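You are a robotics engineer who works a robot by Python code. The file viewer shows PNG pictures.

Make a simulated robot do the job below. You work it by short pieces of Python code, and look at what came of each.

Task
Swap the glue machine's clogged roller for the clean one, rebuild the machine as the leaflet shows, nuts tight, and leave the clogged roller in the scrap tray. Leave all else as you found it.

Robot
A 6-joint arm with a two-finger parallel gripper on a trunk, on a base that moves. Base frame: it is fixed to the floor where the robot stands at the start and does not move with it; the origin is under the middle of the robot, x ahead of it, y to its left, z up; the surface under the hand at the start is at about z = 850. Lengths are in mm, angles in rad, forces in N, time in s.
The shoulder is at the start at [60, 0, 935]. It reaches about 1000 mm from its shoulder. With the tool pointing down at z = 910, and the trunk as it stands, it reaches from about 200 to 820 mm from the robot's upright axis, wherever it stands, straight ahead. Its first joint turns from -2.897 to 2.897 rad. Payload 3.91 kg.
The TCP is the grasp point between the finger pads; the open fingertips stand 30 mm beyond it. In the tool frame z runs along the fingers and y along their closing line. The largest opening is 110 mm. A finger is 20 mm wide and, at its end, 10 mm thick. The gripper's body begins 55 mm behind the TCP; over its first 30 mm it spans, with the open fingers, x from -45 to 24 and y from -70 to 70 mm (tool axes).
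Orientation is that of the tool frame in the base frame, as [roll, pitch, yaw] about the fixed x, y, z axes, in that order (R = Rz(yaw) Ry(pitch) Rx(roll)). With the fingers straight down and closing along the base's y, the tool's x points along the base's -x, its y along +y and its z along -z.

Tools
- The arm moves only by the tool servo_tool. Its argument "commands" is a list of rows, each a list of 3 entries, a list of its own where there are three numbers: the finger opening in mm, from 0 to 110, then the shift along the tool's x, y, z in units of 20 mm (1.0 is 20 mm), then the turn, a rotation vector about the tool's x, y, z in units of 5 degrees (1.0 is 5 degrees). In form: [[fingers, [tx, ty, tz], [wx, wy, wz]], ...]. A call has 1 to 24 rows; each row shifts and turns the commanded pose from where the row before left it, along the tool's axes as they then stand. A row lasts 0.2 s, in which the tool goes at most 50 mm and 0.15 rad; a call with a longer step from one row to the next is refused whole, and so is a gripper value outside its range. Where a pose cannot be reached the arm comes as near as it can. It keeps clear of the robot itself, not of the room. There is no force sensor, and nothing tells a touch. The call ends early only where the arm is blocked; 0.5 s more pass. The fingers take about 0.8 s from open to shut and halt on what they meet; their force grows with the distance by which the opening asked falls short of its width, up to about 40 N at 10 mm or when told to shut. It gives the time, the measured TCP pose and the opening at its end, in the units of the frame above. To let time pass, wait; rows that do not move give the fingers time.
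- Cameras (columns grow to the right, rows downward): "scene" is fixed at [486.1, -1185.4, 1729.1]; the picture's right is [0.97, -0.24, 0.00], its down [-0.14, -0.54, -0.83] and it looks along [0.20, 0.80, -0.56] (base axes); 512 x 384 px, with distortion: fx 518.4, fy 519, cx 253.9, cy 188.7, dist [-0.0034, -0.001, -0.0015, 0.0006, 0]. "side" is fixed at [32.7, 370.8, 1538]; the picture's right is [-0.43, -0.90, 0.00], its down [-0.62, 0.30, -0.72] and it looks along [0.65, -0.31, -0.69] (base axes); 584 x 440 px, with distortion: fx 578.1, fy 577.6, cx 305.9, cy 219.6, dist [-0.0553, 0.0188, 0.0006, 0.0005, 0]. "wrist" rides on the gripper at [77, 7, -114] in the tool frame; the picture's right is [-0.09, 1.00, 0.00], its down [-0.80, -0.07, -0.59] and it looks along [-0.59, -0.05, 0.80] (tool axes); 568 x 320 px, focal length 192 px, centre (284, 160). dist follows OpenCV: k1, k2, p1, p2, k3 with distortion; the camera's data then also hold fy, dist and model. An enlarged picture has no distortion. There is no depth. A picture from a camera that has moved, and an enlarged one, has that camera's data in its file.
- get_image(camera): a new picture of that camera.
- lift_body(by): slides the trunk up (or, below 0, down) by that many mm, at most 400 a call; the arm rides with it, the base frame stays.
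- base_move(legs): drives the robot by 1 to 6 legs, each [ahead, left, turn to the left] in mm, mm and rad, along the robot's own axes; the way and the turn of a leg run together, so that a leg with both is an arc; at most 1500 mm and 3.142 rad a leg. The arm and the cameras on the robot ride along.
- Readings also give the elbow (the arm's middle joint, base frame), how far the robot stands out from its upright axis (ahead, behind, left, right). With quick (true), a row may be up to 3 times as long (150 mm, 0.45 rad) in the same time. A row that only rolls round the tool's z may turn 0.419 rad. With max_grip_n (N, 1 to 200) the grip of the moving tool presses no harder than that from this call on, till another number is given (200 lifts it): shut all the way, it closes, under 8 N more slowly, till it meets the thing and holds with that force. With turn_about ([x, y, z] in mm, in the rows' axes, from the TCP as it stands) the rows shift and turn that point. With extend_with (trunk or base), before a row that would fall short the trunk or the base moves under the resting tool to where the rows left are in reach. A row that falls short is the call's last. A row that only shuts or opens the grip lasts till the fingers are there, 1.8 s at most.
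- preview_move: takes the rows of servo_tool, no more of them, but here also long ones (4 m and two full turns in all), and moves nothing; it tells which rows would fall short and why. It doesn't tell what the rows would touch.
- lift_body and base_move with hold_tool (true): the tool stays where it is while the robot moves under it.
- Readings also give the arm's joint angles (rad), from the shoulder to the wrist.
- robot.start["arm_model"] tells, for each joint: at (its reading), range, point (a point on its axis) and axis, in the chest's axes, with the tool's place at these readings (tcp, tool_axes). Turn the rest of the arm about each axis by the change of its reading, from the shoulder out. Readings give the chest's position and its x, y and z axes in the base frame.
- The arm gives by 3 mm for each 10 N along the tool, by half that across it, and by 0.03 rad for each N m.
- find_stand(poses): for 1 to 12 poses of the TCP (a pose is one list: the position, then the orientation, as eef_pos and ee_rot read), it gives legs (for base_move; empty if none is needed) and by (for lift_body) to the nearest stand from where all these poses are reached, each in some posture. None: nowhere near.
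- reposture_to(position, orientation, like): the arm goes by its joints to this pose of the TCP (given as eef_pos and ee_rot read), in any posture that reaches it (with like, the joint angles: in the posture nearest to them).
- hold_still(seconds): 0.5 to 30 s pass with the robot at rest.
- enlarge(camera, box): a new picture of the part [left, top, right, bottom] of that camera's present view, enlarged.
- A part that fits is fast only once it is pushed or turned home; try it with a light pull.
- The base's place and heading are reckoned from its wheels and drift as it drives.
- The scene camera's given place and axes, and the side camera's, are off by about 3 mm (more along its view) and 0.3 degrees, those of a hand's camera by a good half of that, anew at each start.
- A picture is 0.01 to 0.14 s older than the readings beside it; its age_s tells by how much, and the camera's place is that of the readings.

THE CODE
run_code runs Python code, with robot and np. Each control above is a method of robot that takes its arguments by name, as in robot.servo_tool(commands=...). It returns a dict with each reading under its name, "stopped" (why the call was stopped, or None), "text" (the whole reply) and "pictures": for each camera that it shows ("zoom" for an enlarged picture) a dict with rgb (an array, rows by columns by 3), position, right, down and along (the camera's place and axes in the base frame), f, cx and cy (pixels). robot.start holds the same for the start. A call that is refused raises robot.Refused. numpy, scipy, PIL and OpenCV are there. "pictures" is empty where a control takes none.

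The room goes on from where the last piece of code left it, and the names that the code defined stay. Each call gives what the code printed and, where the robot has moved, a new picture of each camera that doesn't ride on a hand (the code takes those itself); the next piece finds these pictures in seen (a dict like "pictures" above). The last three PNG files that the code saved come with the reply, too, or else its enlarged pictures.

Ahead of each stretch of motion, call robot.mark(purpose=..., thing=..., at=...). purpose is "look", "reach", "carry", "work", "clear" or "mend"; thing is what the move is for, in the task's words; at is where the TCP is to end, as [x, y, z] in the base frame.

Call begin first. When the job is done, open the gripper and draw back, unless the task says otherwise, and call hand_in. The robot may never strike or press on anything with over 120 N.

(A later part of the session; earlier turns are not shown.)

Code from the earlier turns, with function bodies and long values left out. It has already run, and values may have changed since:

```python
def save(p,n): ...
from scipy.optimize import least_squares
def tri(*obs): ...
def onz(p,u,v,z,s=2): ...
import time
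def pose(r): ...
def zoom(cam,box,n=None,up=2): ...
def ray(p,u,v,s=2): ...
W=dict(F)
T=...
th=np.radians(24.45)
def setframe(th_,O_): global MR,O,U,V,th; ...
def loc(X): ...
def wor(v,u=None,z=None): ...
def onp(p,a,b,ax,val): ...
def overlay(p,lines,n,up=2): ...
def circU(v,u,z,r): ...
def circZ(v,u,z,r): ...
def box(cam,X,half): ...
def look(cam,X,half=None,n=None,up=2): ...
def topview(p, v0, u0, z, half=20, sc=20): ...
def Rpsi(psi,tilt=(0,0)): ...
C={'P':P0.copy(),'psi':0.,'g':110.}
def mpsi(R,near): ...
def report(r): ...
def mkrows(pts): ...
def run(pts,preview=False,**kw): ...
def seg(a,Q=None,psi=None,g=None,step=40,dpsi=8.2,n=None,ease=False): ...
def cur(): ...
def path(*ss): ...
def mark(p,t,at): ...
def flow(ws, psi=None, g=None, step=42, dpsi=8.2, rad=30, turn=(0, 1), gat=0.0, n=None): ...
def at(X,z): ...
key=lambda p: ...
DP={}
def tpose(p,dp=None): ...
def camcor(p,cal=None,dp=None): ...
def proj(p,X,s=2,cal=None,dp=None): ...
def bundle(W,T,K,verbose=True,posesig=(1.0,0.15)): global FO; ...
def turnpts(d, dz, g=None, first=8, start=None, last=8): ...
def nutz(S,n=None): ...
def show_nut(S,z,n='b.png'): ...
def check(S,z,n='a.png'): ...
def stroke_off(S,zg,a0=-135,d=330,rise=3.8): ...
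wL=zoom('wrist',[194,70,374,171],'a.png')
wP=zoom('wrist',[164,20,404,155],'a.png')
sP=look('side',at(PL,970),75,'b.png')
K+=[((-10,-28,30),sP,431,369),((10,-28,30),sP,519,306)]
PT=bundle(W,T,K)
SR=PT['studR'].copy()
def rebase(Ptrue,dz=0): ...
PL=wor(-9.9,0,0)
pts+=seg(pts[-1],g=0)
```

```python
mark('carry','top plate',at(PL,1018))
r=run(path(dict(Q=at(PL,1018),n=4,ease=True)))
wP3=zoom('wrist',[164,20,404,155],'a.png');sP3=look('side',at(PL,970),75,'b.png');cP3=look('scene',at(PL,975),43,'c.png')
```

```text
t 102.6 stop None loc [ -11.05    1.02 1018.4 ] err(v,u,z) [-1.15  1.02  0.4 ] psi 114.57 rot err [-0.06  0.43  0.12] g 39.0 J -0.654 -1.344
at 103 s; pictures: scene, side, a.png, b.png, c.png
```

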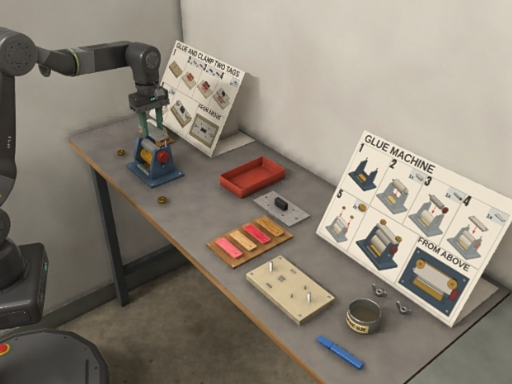

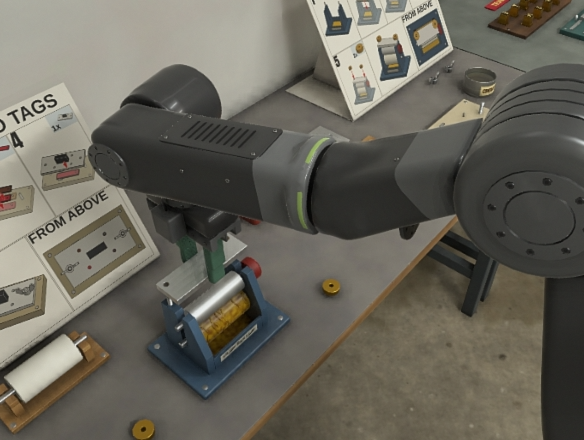

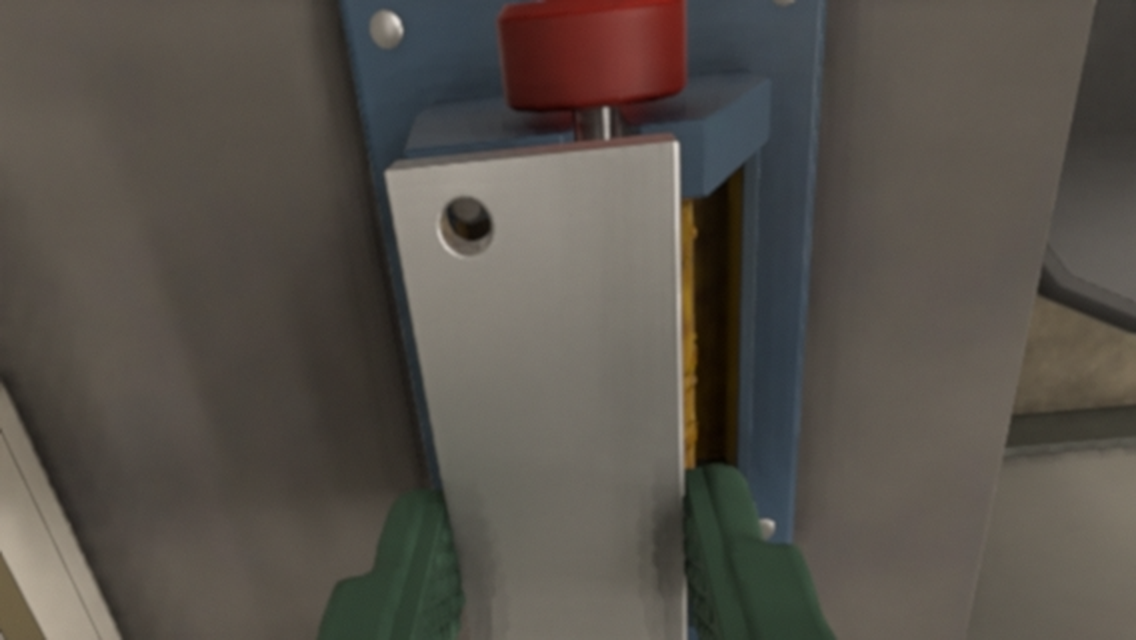

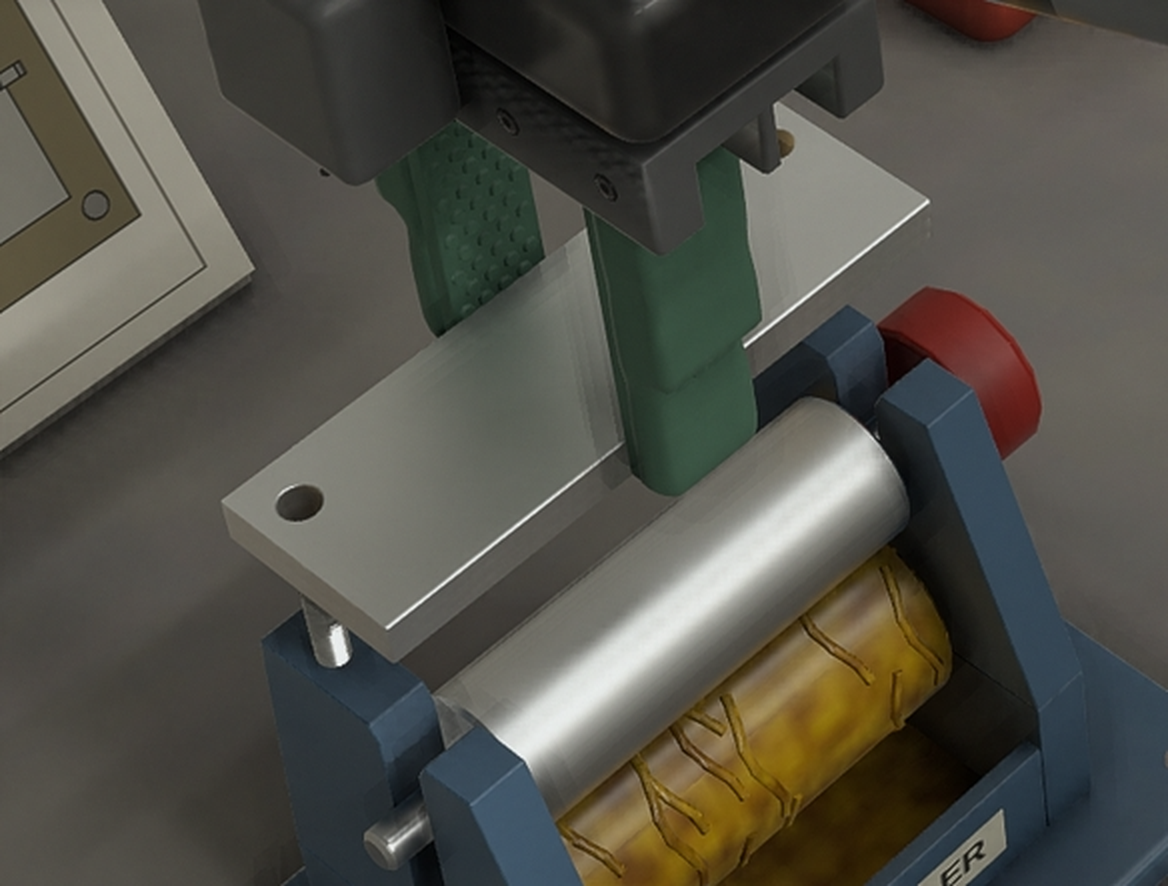

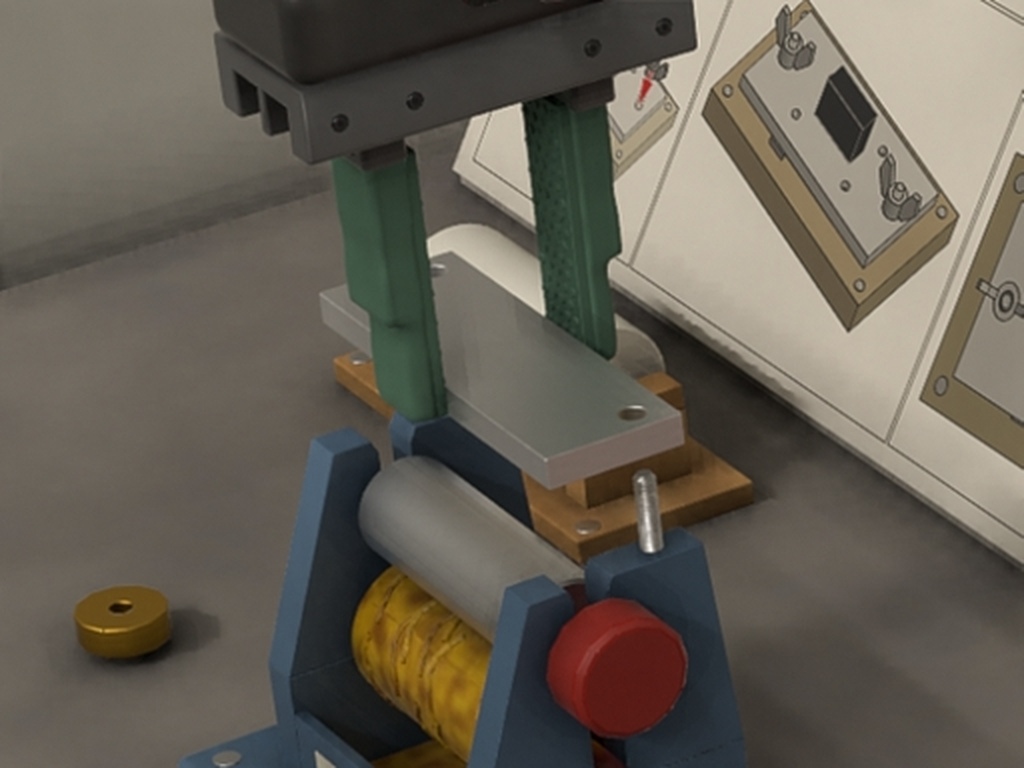

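```python
TP=wor(-35,-255,0)
mark('carry','top plate',at(TP,881.5))
pts=flow([wor(-12,-25,1030),at(TP,1030),at(TP,892)],rad=55)
pts+=seg(pts[-1],Q=at(TP,882),n=2)
print(len(pts));r=run(pts)
w=zoom('wrist',[164,20,404,155],'a.png');c=look('scene',at(TP,860),43,'b.png')
ST=wor(-22.3,0,0)
sS=look('side',at(ST,940),70,'c.png');cS=look('scene',at(ST,940),43)
```

```text
14
t 105.7 stop None loc [ -35.5  -256.44  880.8 ] err(v,u,z) [-0.5  -1.44 -1.2 ] psi 114.57 rot err [-0.06  0.43  0.12] g 39.0 J -0.182 -1.815
at 106 s; pictures: scene, side, a.png, b.png, c.png
```

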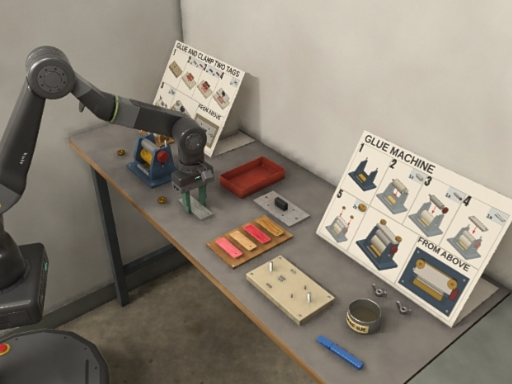

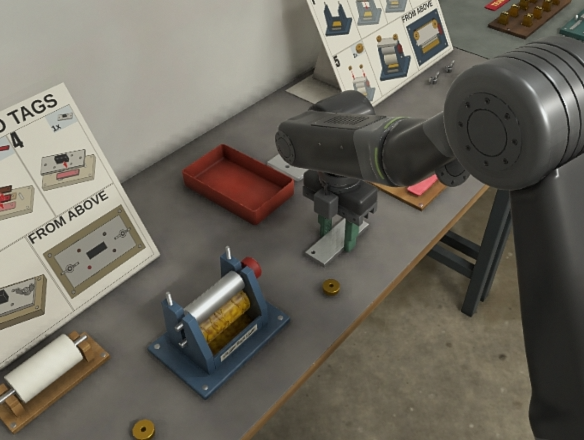

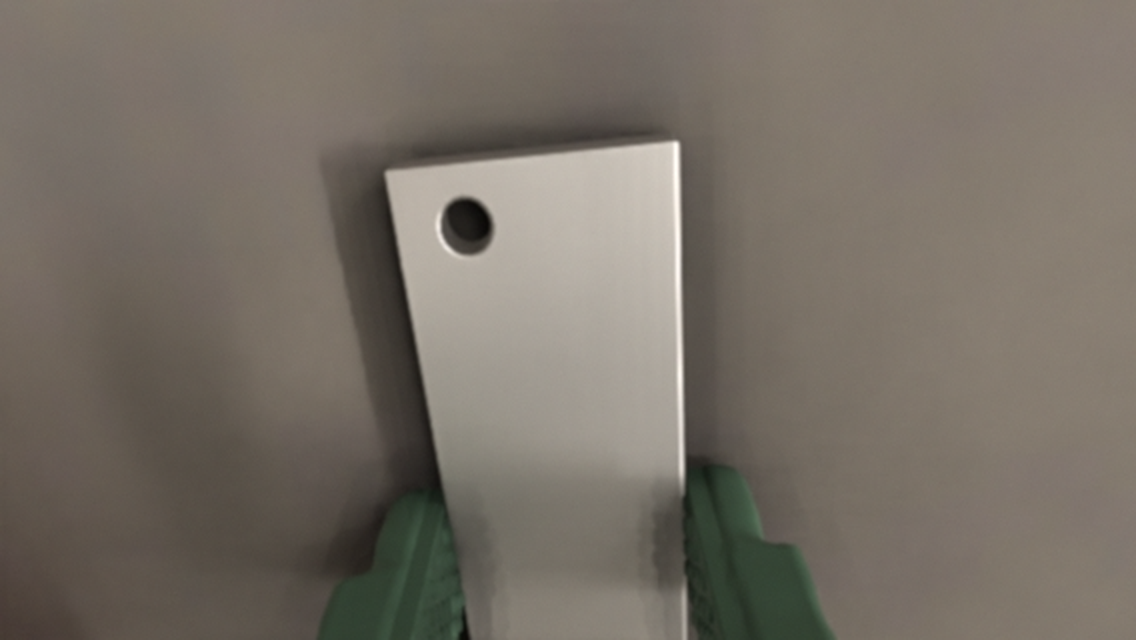

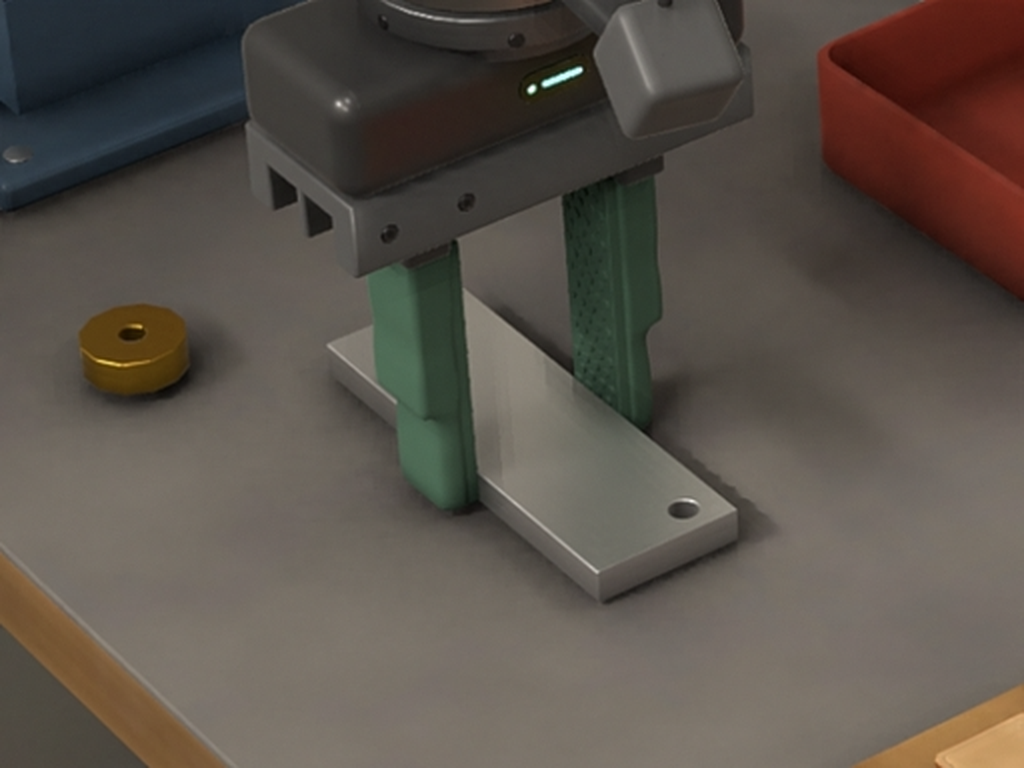

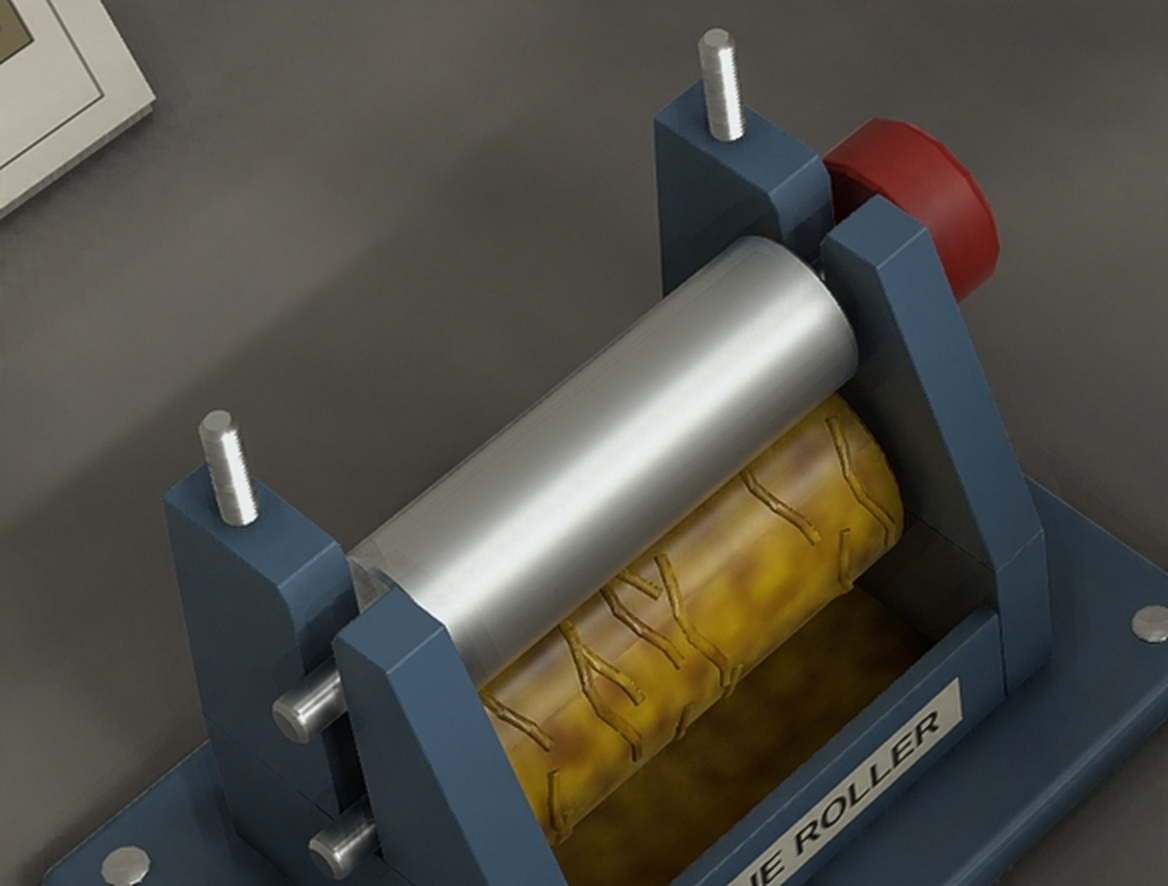

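```python
mark('clear','top plate',at(TP,881.5))
r=run(path(dict(g=54)))
wTP=zoom('wrist',[164,20,404,155]);cmdTP=cur()
ST=wor(-22.3,-4,0)
mark('reach','steel roller',at(ST,955.5))
pts=flow([at(TP,1035),at(ST,1035),at(ST,992)],g=50,rad=50,gat=.2)
print(len(pts));r=run(pts)
wS=zoom('wrist',[164,0,404,135],'a.png')
vc=-22.3
M=[circU(vc,u,935.2,14.5) for u in(-44,44)]+[circU(vc,65.5,935.2,4)]+[circU(vc,u,935.2,16.5) for u in(-63,-77)]+[circU(vc,u,899.2,21.5) for u in(-44,44)]
M+=[[wor(v,u,956) for v,u in[(-40,s*46.5),(-40,s*58.5),(-29.3,s*58.5),(-29.3,s*46.5),(-40,s*46.5)]] for s in(1,-1)]+[[wor(v,u,956) for v,u in[(8,s*46.5),(8,s*58.5),(-15.3,s*58.5),(-15.3,s*46.5),(8,s*46.5)]] for s in(1,-1)]
overlay(sS,M,'b.png');overlay(cS,M,'c.png')
print(proj(wS,SR),proj(wS,PT['scrBR']),proj(wS,PT['scrFR']))
```

```text
t 106.2 stop None loc [ -33.75 -256.69  879.6 ] err(v,u,z) [ 1.25 -1.69 -2.4 ] psi 114.40 rot err [ 0.23 -0.03 -0.05] g 54.3 J -0.18 -1.82
13
t 109.2 stop None loc [-21.47  -5.23 990.2 ] err(v,u,z) [ 0.83 -1.23 -1.8 ] psi 114.40 rot err [ 0.11  0.09 -0.05] g 50.2 J -0.646 -1.353
[381.94 388.46] [328.91 160.93] [763.   110.98]
at 109 s; pictures: scene, side, a.png, b.png, c.png
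```

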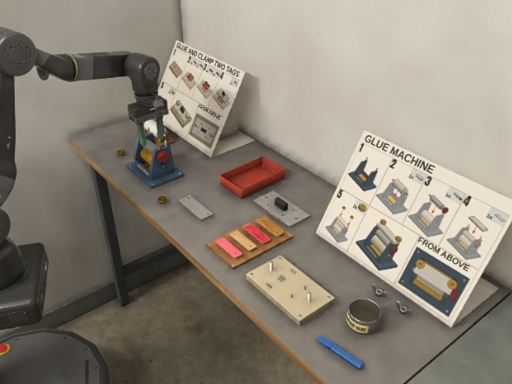

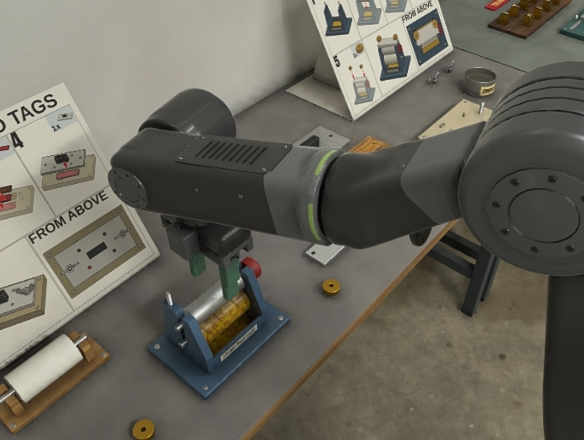

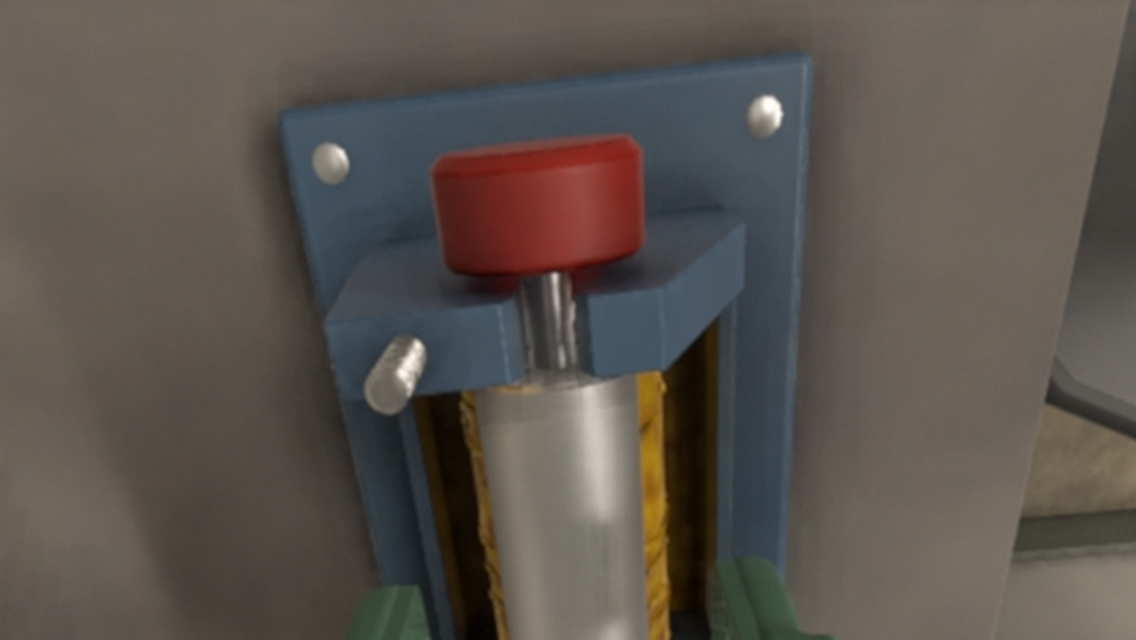

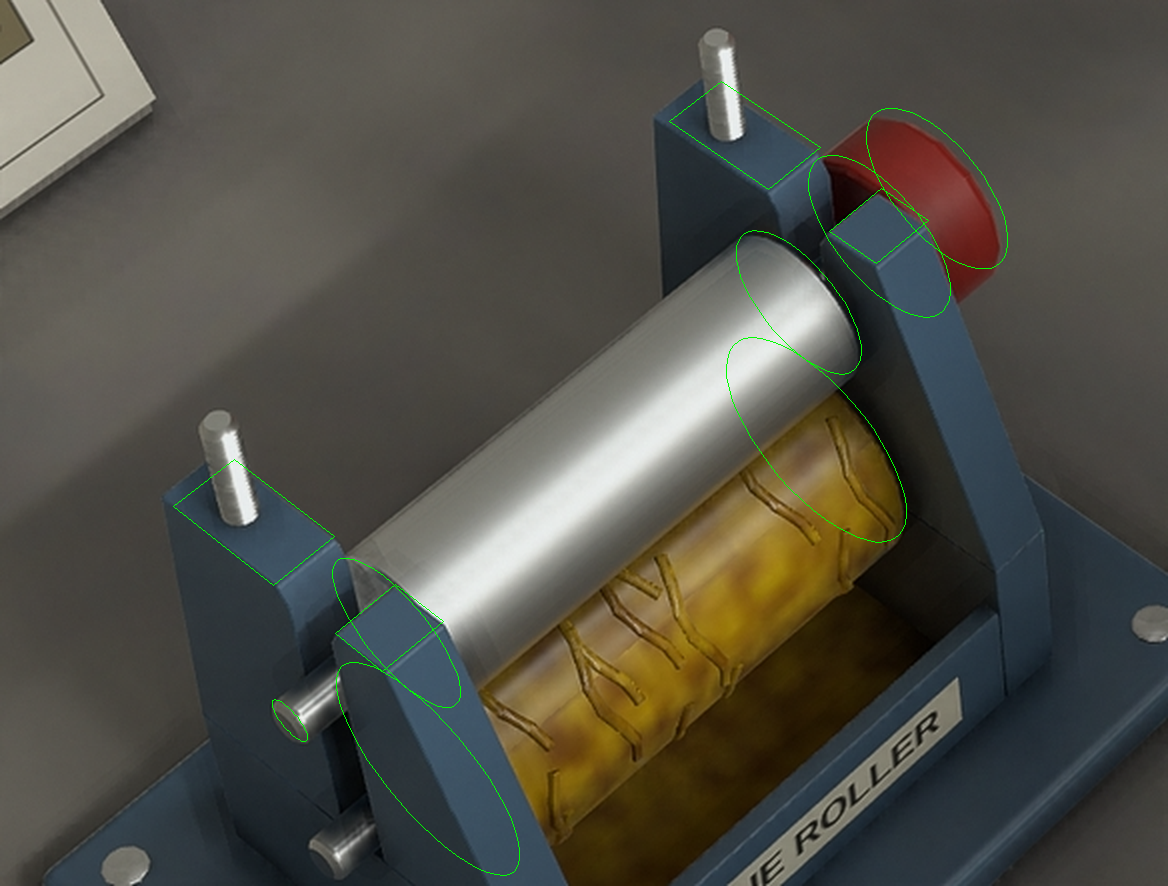

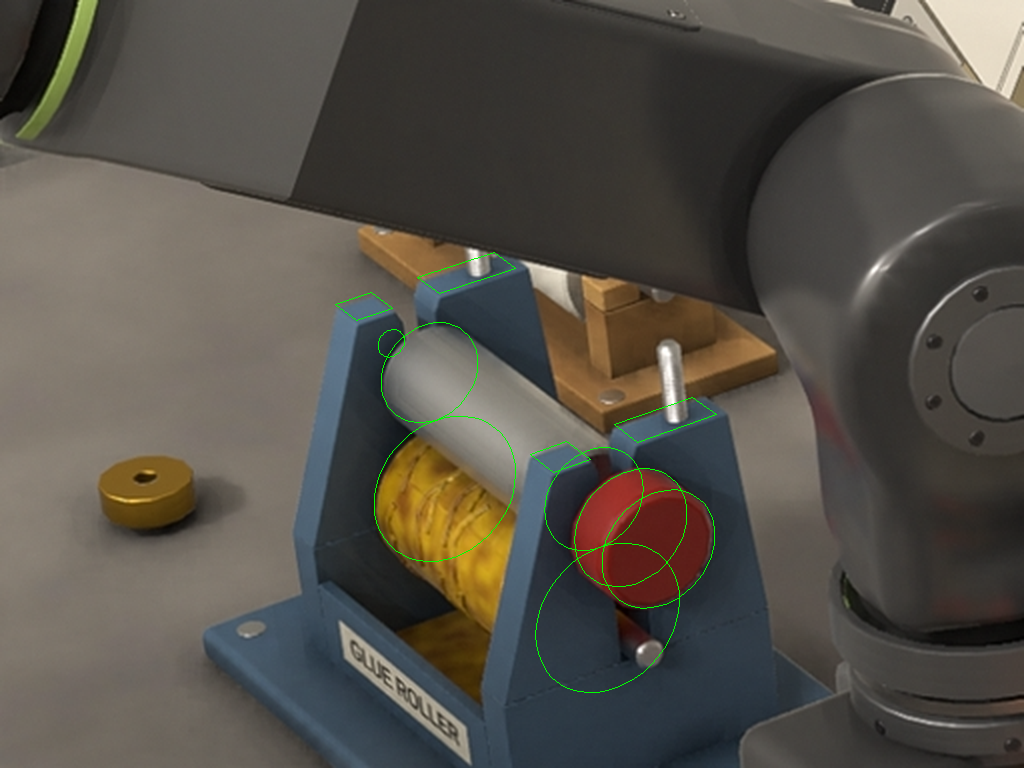

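```python
def locate(p,obs,sig=1.2):
    k=key(p)
    def res(x):
        return np.r_[x[:3]/1.0,x[3:]/.15,np.concatenate([(proj(p,X,2,None,{k:x})-[u,v])/sig for X,u,v in obs])]
    s=least_squares(res,np.zeros(6));DP[k]=s.x
    P,R=tpose(p);print('true tool',loc(P),'psi %.2f'%mpsi(R,C['psi']),'corr',s.x[:3]@MR,s.x[3:]@MR,'res',np.abs(s.fun[6:]).max().round(1))
    return P
Pt=locate(wS,[(SR,384,396),(PT['scrBR'],331,163),(PT['scrFR'],765,115)])
print('roller sides',onp(wS,478,410,2,935.2),onp(wS,637,400,2,935.2),onp(wS,510,638,2,935.2),onp(wS,647,638,2,935.2))
print('slot',onp(wS,500,304,2,956),onp(wS,510,383,2,956),onp(wS,589,295,2,956),onp(wS,593,376,2,956))
print('trough',onp(wS,414,400,2,882),onp(wS,455,638,2,882),onp(wS,719,320,2,882),onp(wS,714,560,2,882))
rebase(Pt,1.2)
mark('reach','steel roller',at(ST,955.5))
pts=path(dict(Q=at(ST,955.5),n=3,ease=True));pts+=seg(pts[-1],g=0)
r=run(pts)
wS2=zoom('wrist',[164,20,404,155],'a.png');sS2=look('side',at(ST,945),70,'b.png')
```

```text
true tool [-21.31  -6.07 989.73] psi 114.47 corr [ 0.15 -0.85 -0.47] [ 0.09 -0.06  0.07] res 0.8
roller sides [ -7.5  -37.74 935.2 ] [-36.46 -36.89 935.2 ] [ -7.3    9.63 935.2 ] [-36.41  12.27 935.2 ]
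slot [-15.56 -58.4  956.  ] [-15.61 -47.03 956.  ] [-28.95 -58.41 956.  ] [-28.71 -46.9  956.  ]
trough [ 13.62 -26.94 882.  ] [ 14.41  37.43 882.  ] [-58.39 -37.95 882.  ] [-57.6   20.47 882.  ]
t 111.1 stop None loc [-23.35  -4.04 955.4 ] err(v,u,z) [-1.05 -0.04 -0.1 ] psi 114.51 rot err [0.17 0.26 0.06] g 28.7 J -0.651 -1.347
at 111 s; pictures: scene, side, a.png, b.png
```

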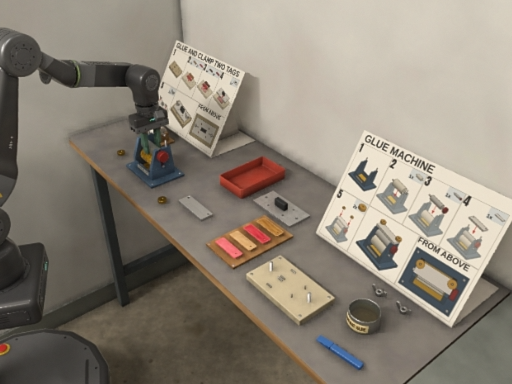

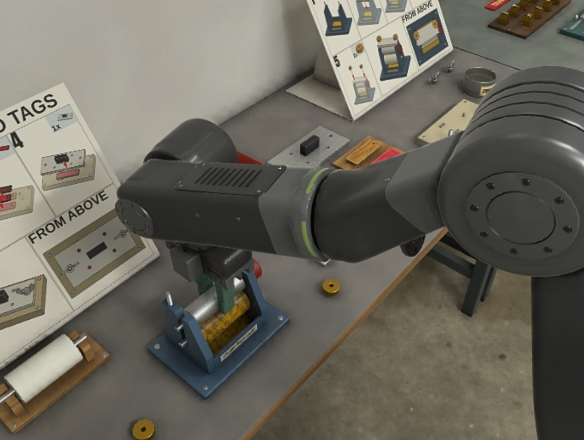

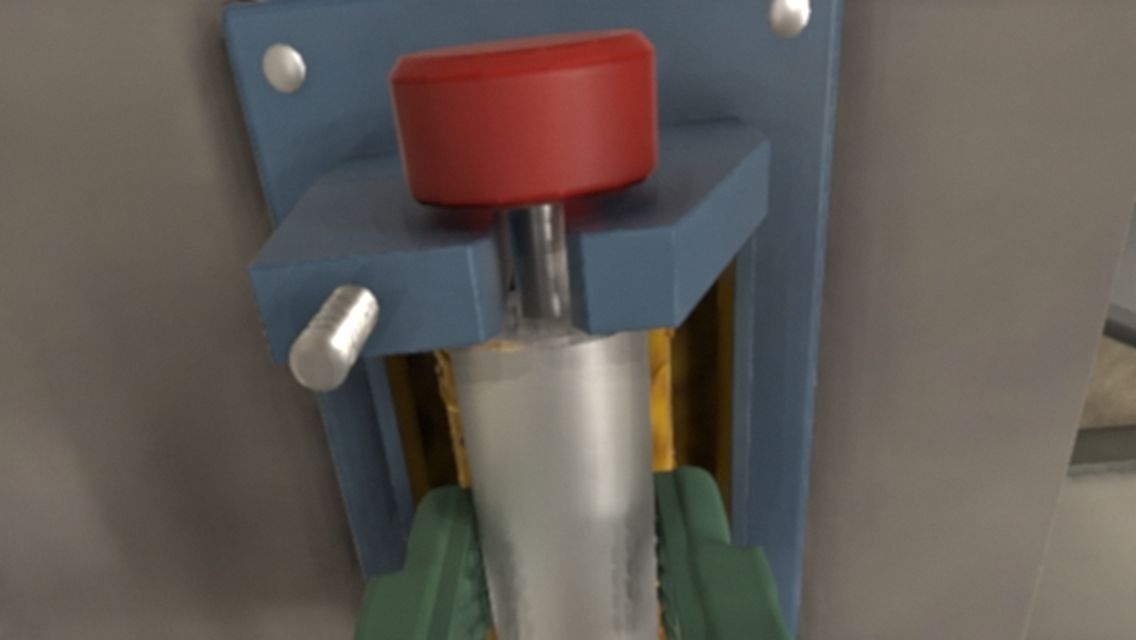

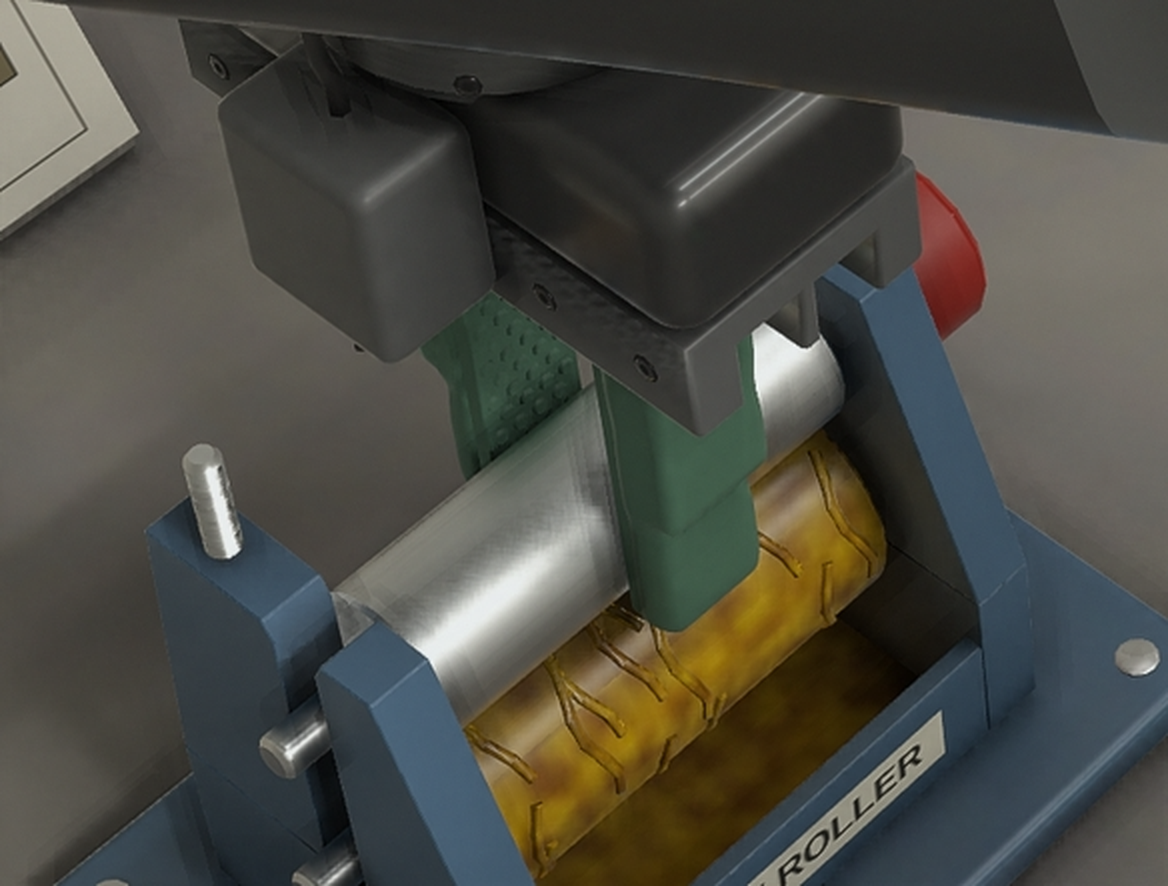

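```python
locate(wS2,[(SR,316,367),(PT['scrBR'],285,68),(PT['scrFR'],790,13)])
TS=wor(36,-235,0)
mark('carry','steel roller',at(TS,887))
pts=path(dict(Q=at(ST,985),n=3))
r=run(pts)
wS3=zoom('wrist',[164,20,404,155],'c.png')
print(np.abs(wS3['rgb'][30:90,200:320].astype(float)-wS2['rgb'][30:90,200:320]).mean())
```

```text
true tool [-22.61  -3.6  955.55] psi 114.62 corr [0.73 0.44 0.15] [-0.05 -0.1   0.11] res 0.4
t 112.2 stop None loc [-22.67  -4.02 984.9 ] err(v,u,z) [-0.37 -0.02 -0.1 ] psi 114.51 rot err [0.17 0.26 0.06] g 28.7 J -0.651 -1.347
6.478703703703704
at 112 s; pictures: scene, side, c.png
```

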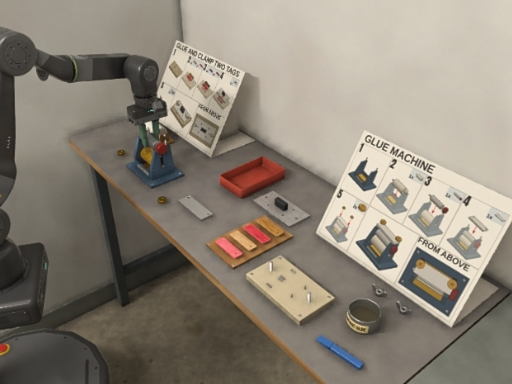

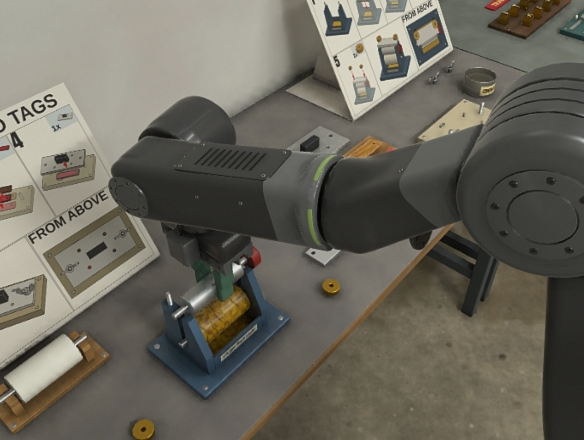

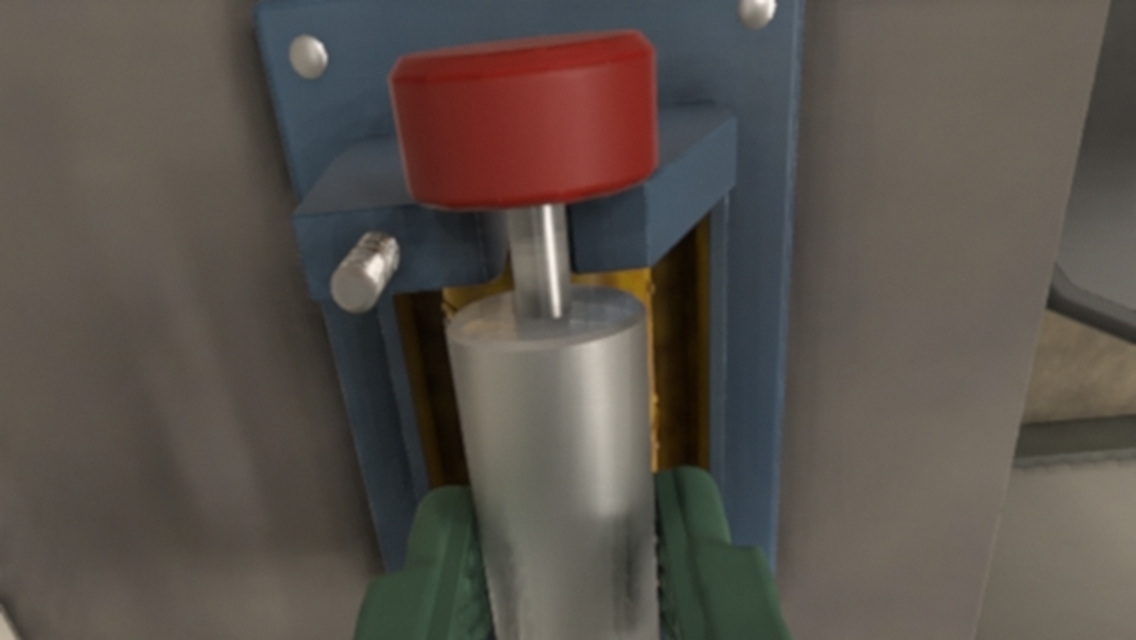

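```python
mark('carry','steel roller',at(TS,887))
pts=flow([at(ST,1045),at(TS,1040),at(TS,897)],rad=50)
pts=path(dict(Q=at(ST,1005),n=1))+[p for p in pts if p[0][2]>1012 or loc(p[0])[1]<-100]
pts+=seg(pts[-1],Q=at(TS,888),n=2)
print(np.array([loc(p[0]) for p in pts]).round(0).tolist());r=run(pts)
w=zoom('wrist',[164,20,404,155],'a.png');c=look('scene',at(TS,865),43,'b.png')
sG=look('side',wor(-22,0,920),70,'c.png')
```

```text
[[-22.0, -4.0, 1005.0], [-22.0, -6.0, 1028.0], [-14.0, -35.0, 1044.0], [-5.0, -73.0, 1044.0], [5.0, -111.0, 1043.0], [14.0, -148.0, 1042.0], [24.0, -186.0, 1041.0], [33.0, -221.0, 1029.0], [36.0, -235.0, 994.0], [36.0, -235.0, 956.0], [36.0, -235.0, 927.0], [36.0, -235.0, 907.0], [36.0, -235.0, 897.0], [36.0, -235.0, 892.0], [36.0, -235.0, 888.0]]
t 115.5 stop None loc [  34.74 -235.32  887.7 ] err(v,u,z) [-1.26 -0.32 -0.3 ] psi 114.51 rot err [0.06 0.15 0.06] g 28.7 J -0.243 -1.754
at 116 s; pictures: scene, side, a.png, b.png, c.png
```

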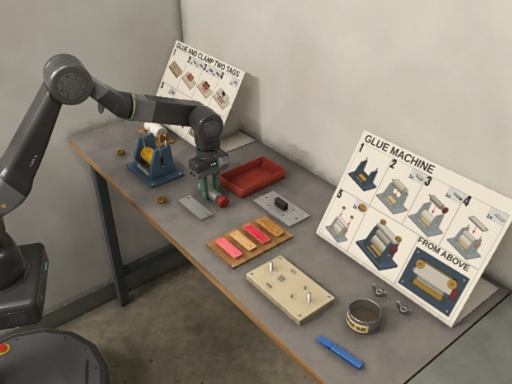

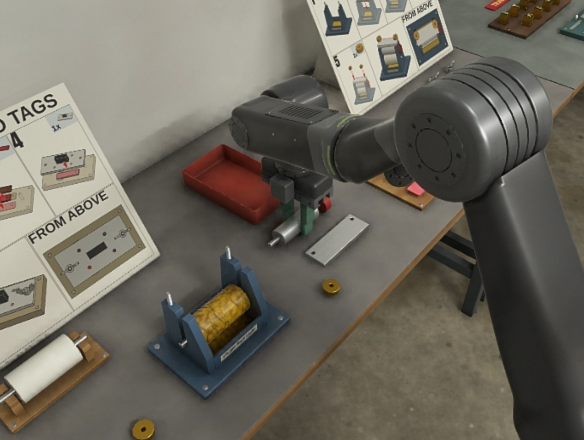

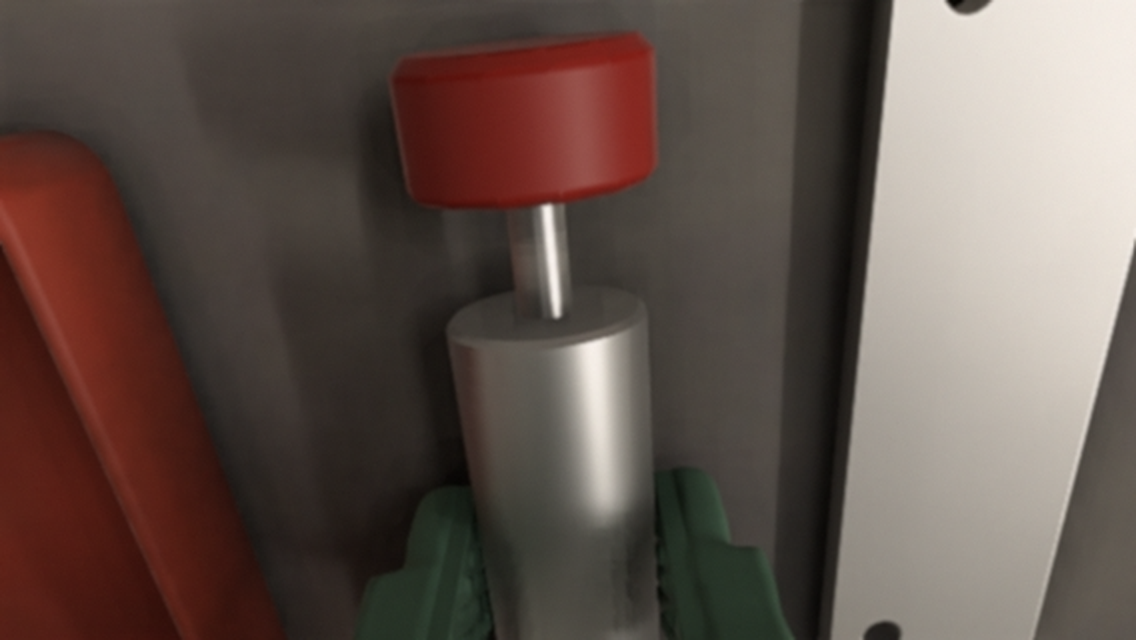

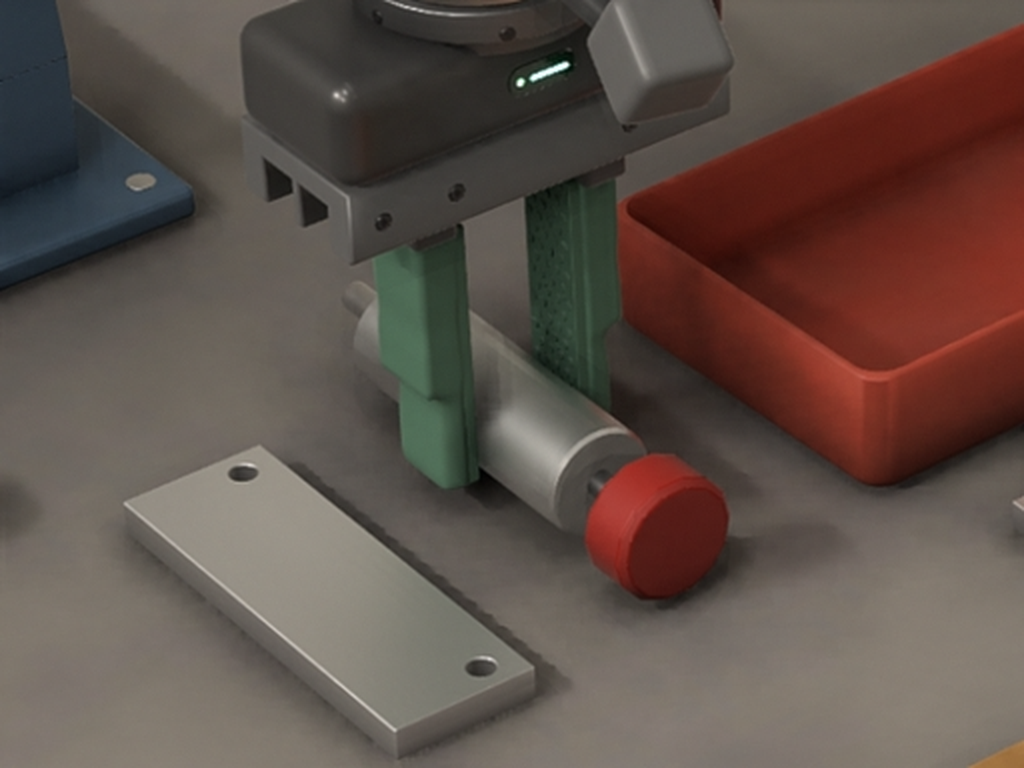

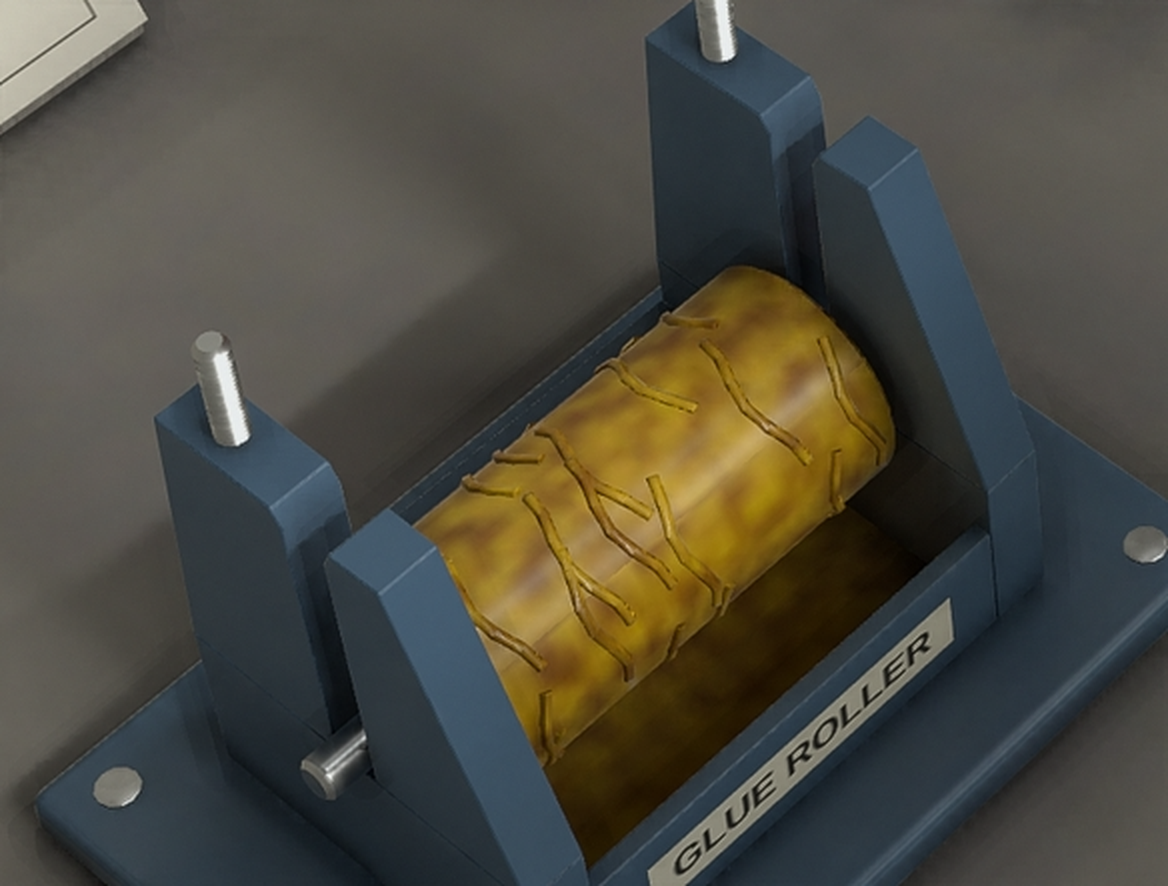

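```python
mark('clear','steel roller',at(TS,887))
r=run(path(dict(Q=at(TS,887),g=44,n=1),dict(n=2)))
wTS=zoom('wrist',[164,20,404,155],'a.png');cmdTS=cur()
time.sleep(1)
wTS2=zoom('wrist',[164,20,404,155],'b.png')
print(np.abs(wTS['rgb'].astype(float)-wTS2['rgb']).mean())
```

```text
t 116.7 stop None loc [  35.43 -234.76  887.4 ] err(v,u,z) [-0.57  0.24  0.4 ] psi 114.57 rot err [-0.17  0.15  0.12] g 44.0 J -0.243 -1.754
11.349112382629109
at 117 s; pictures: scene, side, a.png, b.png
```

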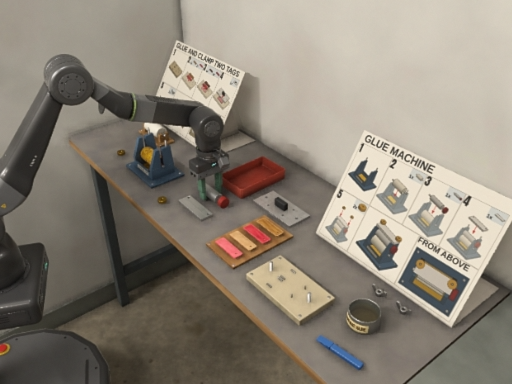

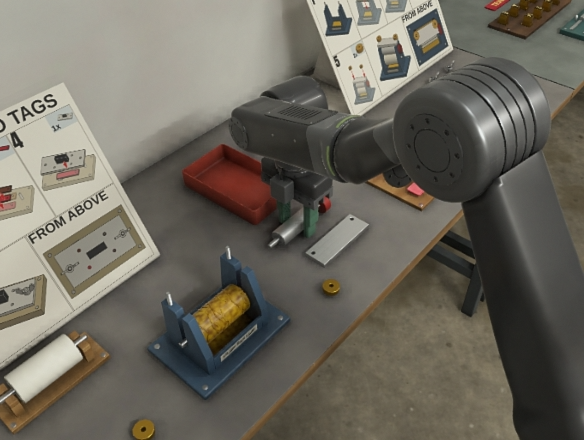

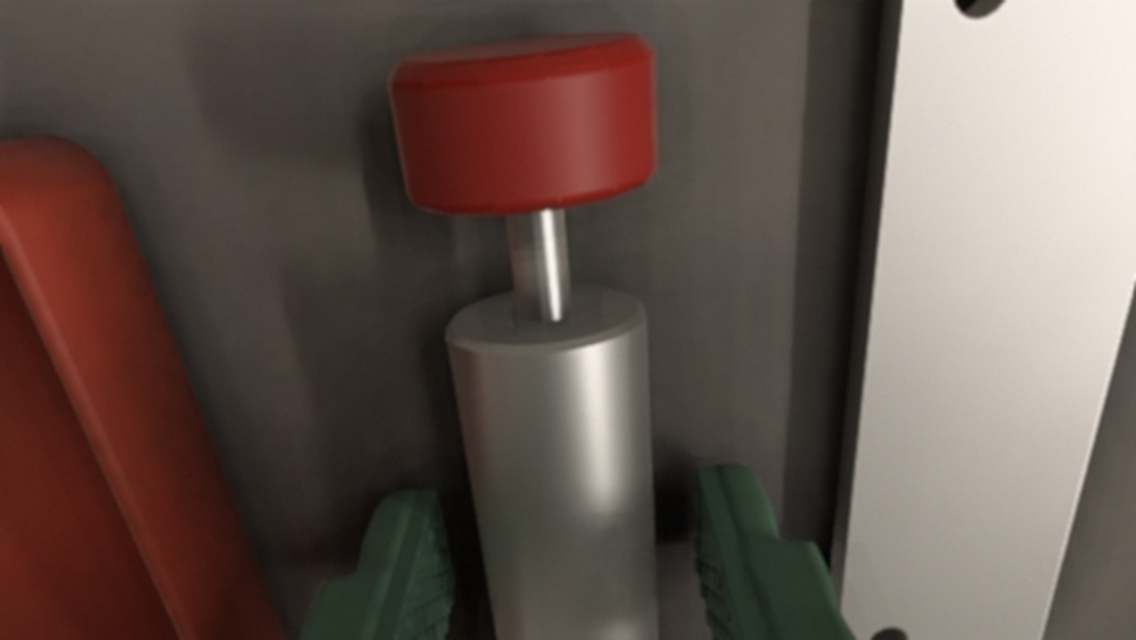

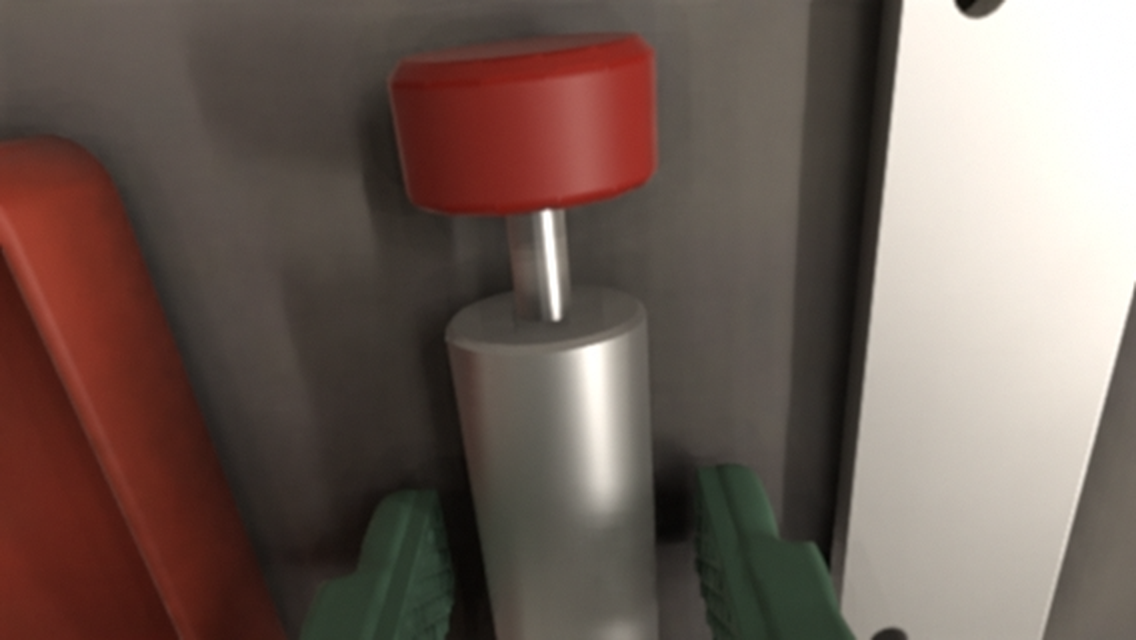

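```python
GR=wor(-22.2,-2,0)
mark('reach','clogged roller',at(GR,920.5))
pts=flow([at(TS,1035),at(GR,1035),at(GR,965)],g=62,rad=45,gat=.2)
print(len(pts));r=run(pts)
wG=zoom('wrist',[164,0,404,135],'a.png');sG=look('side',at(GR,940),70,'b.png')
print(proj(wG,SR),proj(wG,PT['scrBR']),proj(wG,PT['scrFR']))
```

```text
13
t 119.7 stop None loc [-24.02  -0.44 965.8 ] err(v,u,z) [-1.82  1.56  0.8 ] psi 114.57 rot err [-0.17  0.03  0.12] g 61.8 J -0.658 -1.34
[316.76 402.84] [288.38 144.5 ] [773.7   89.89]
at 120 s; pictures: scene, side, a.png, b.png
```

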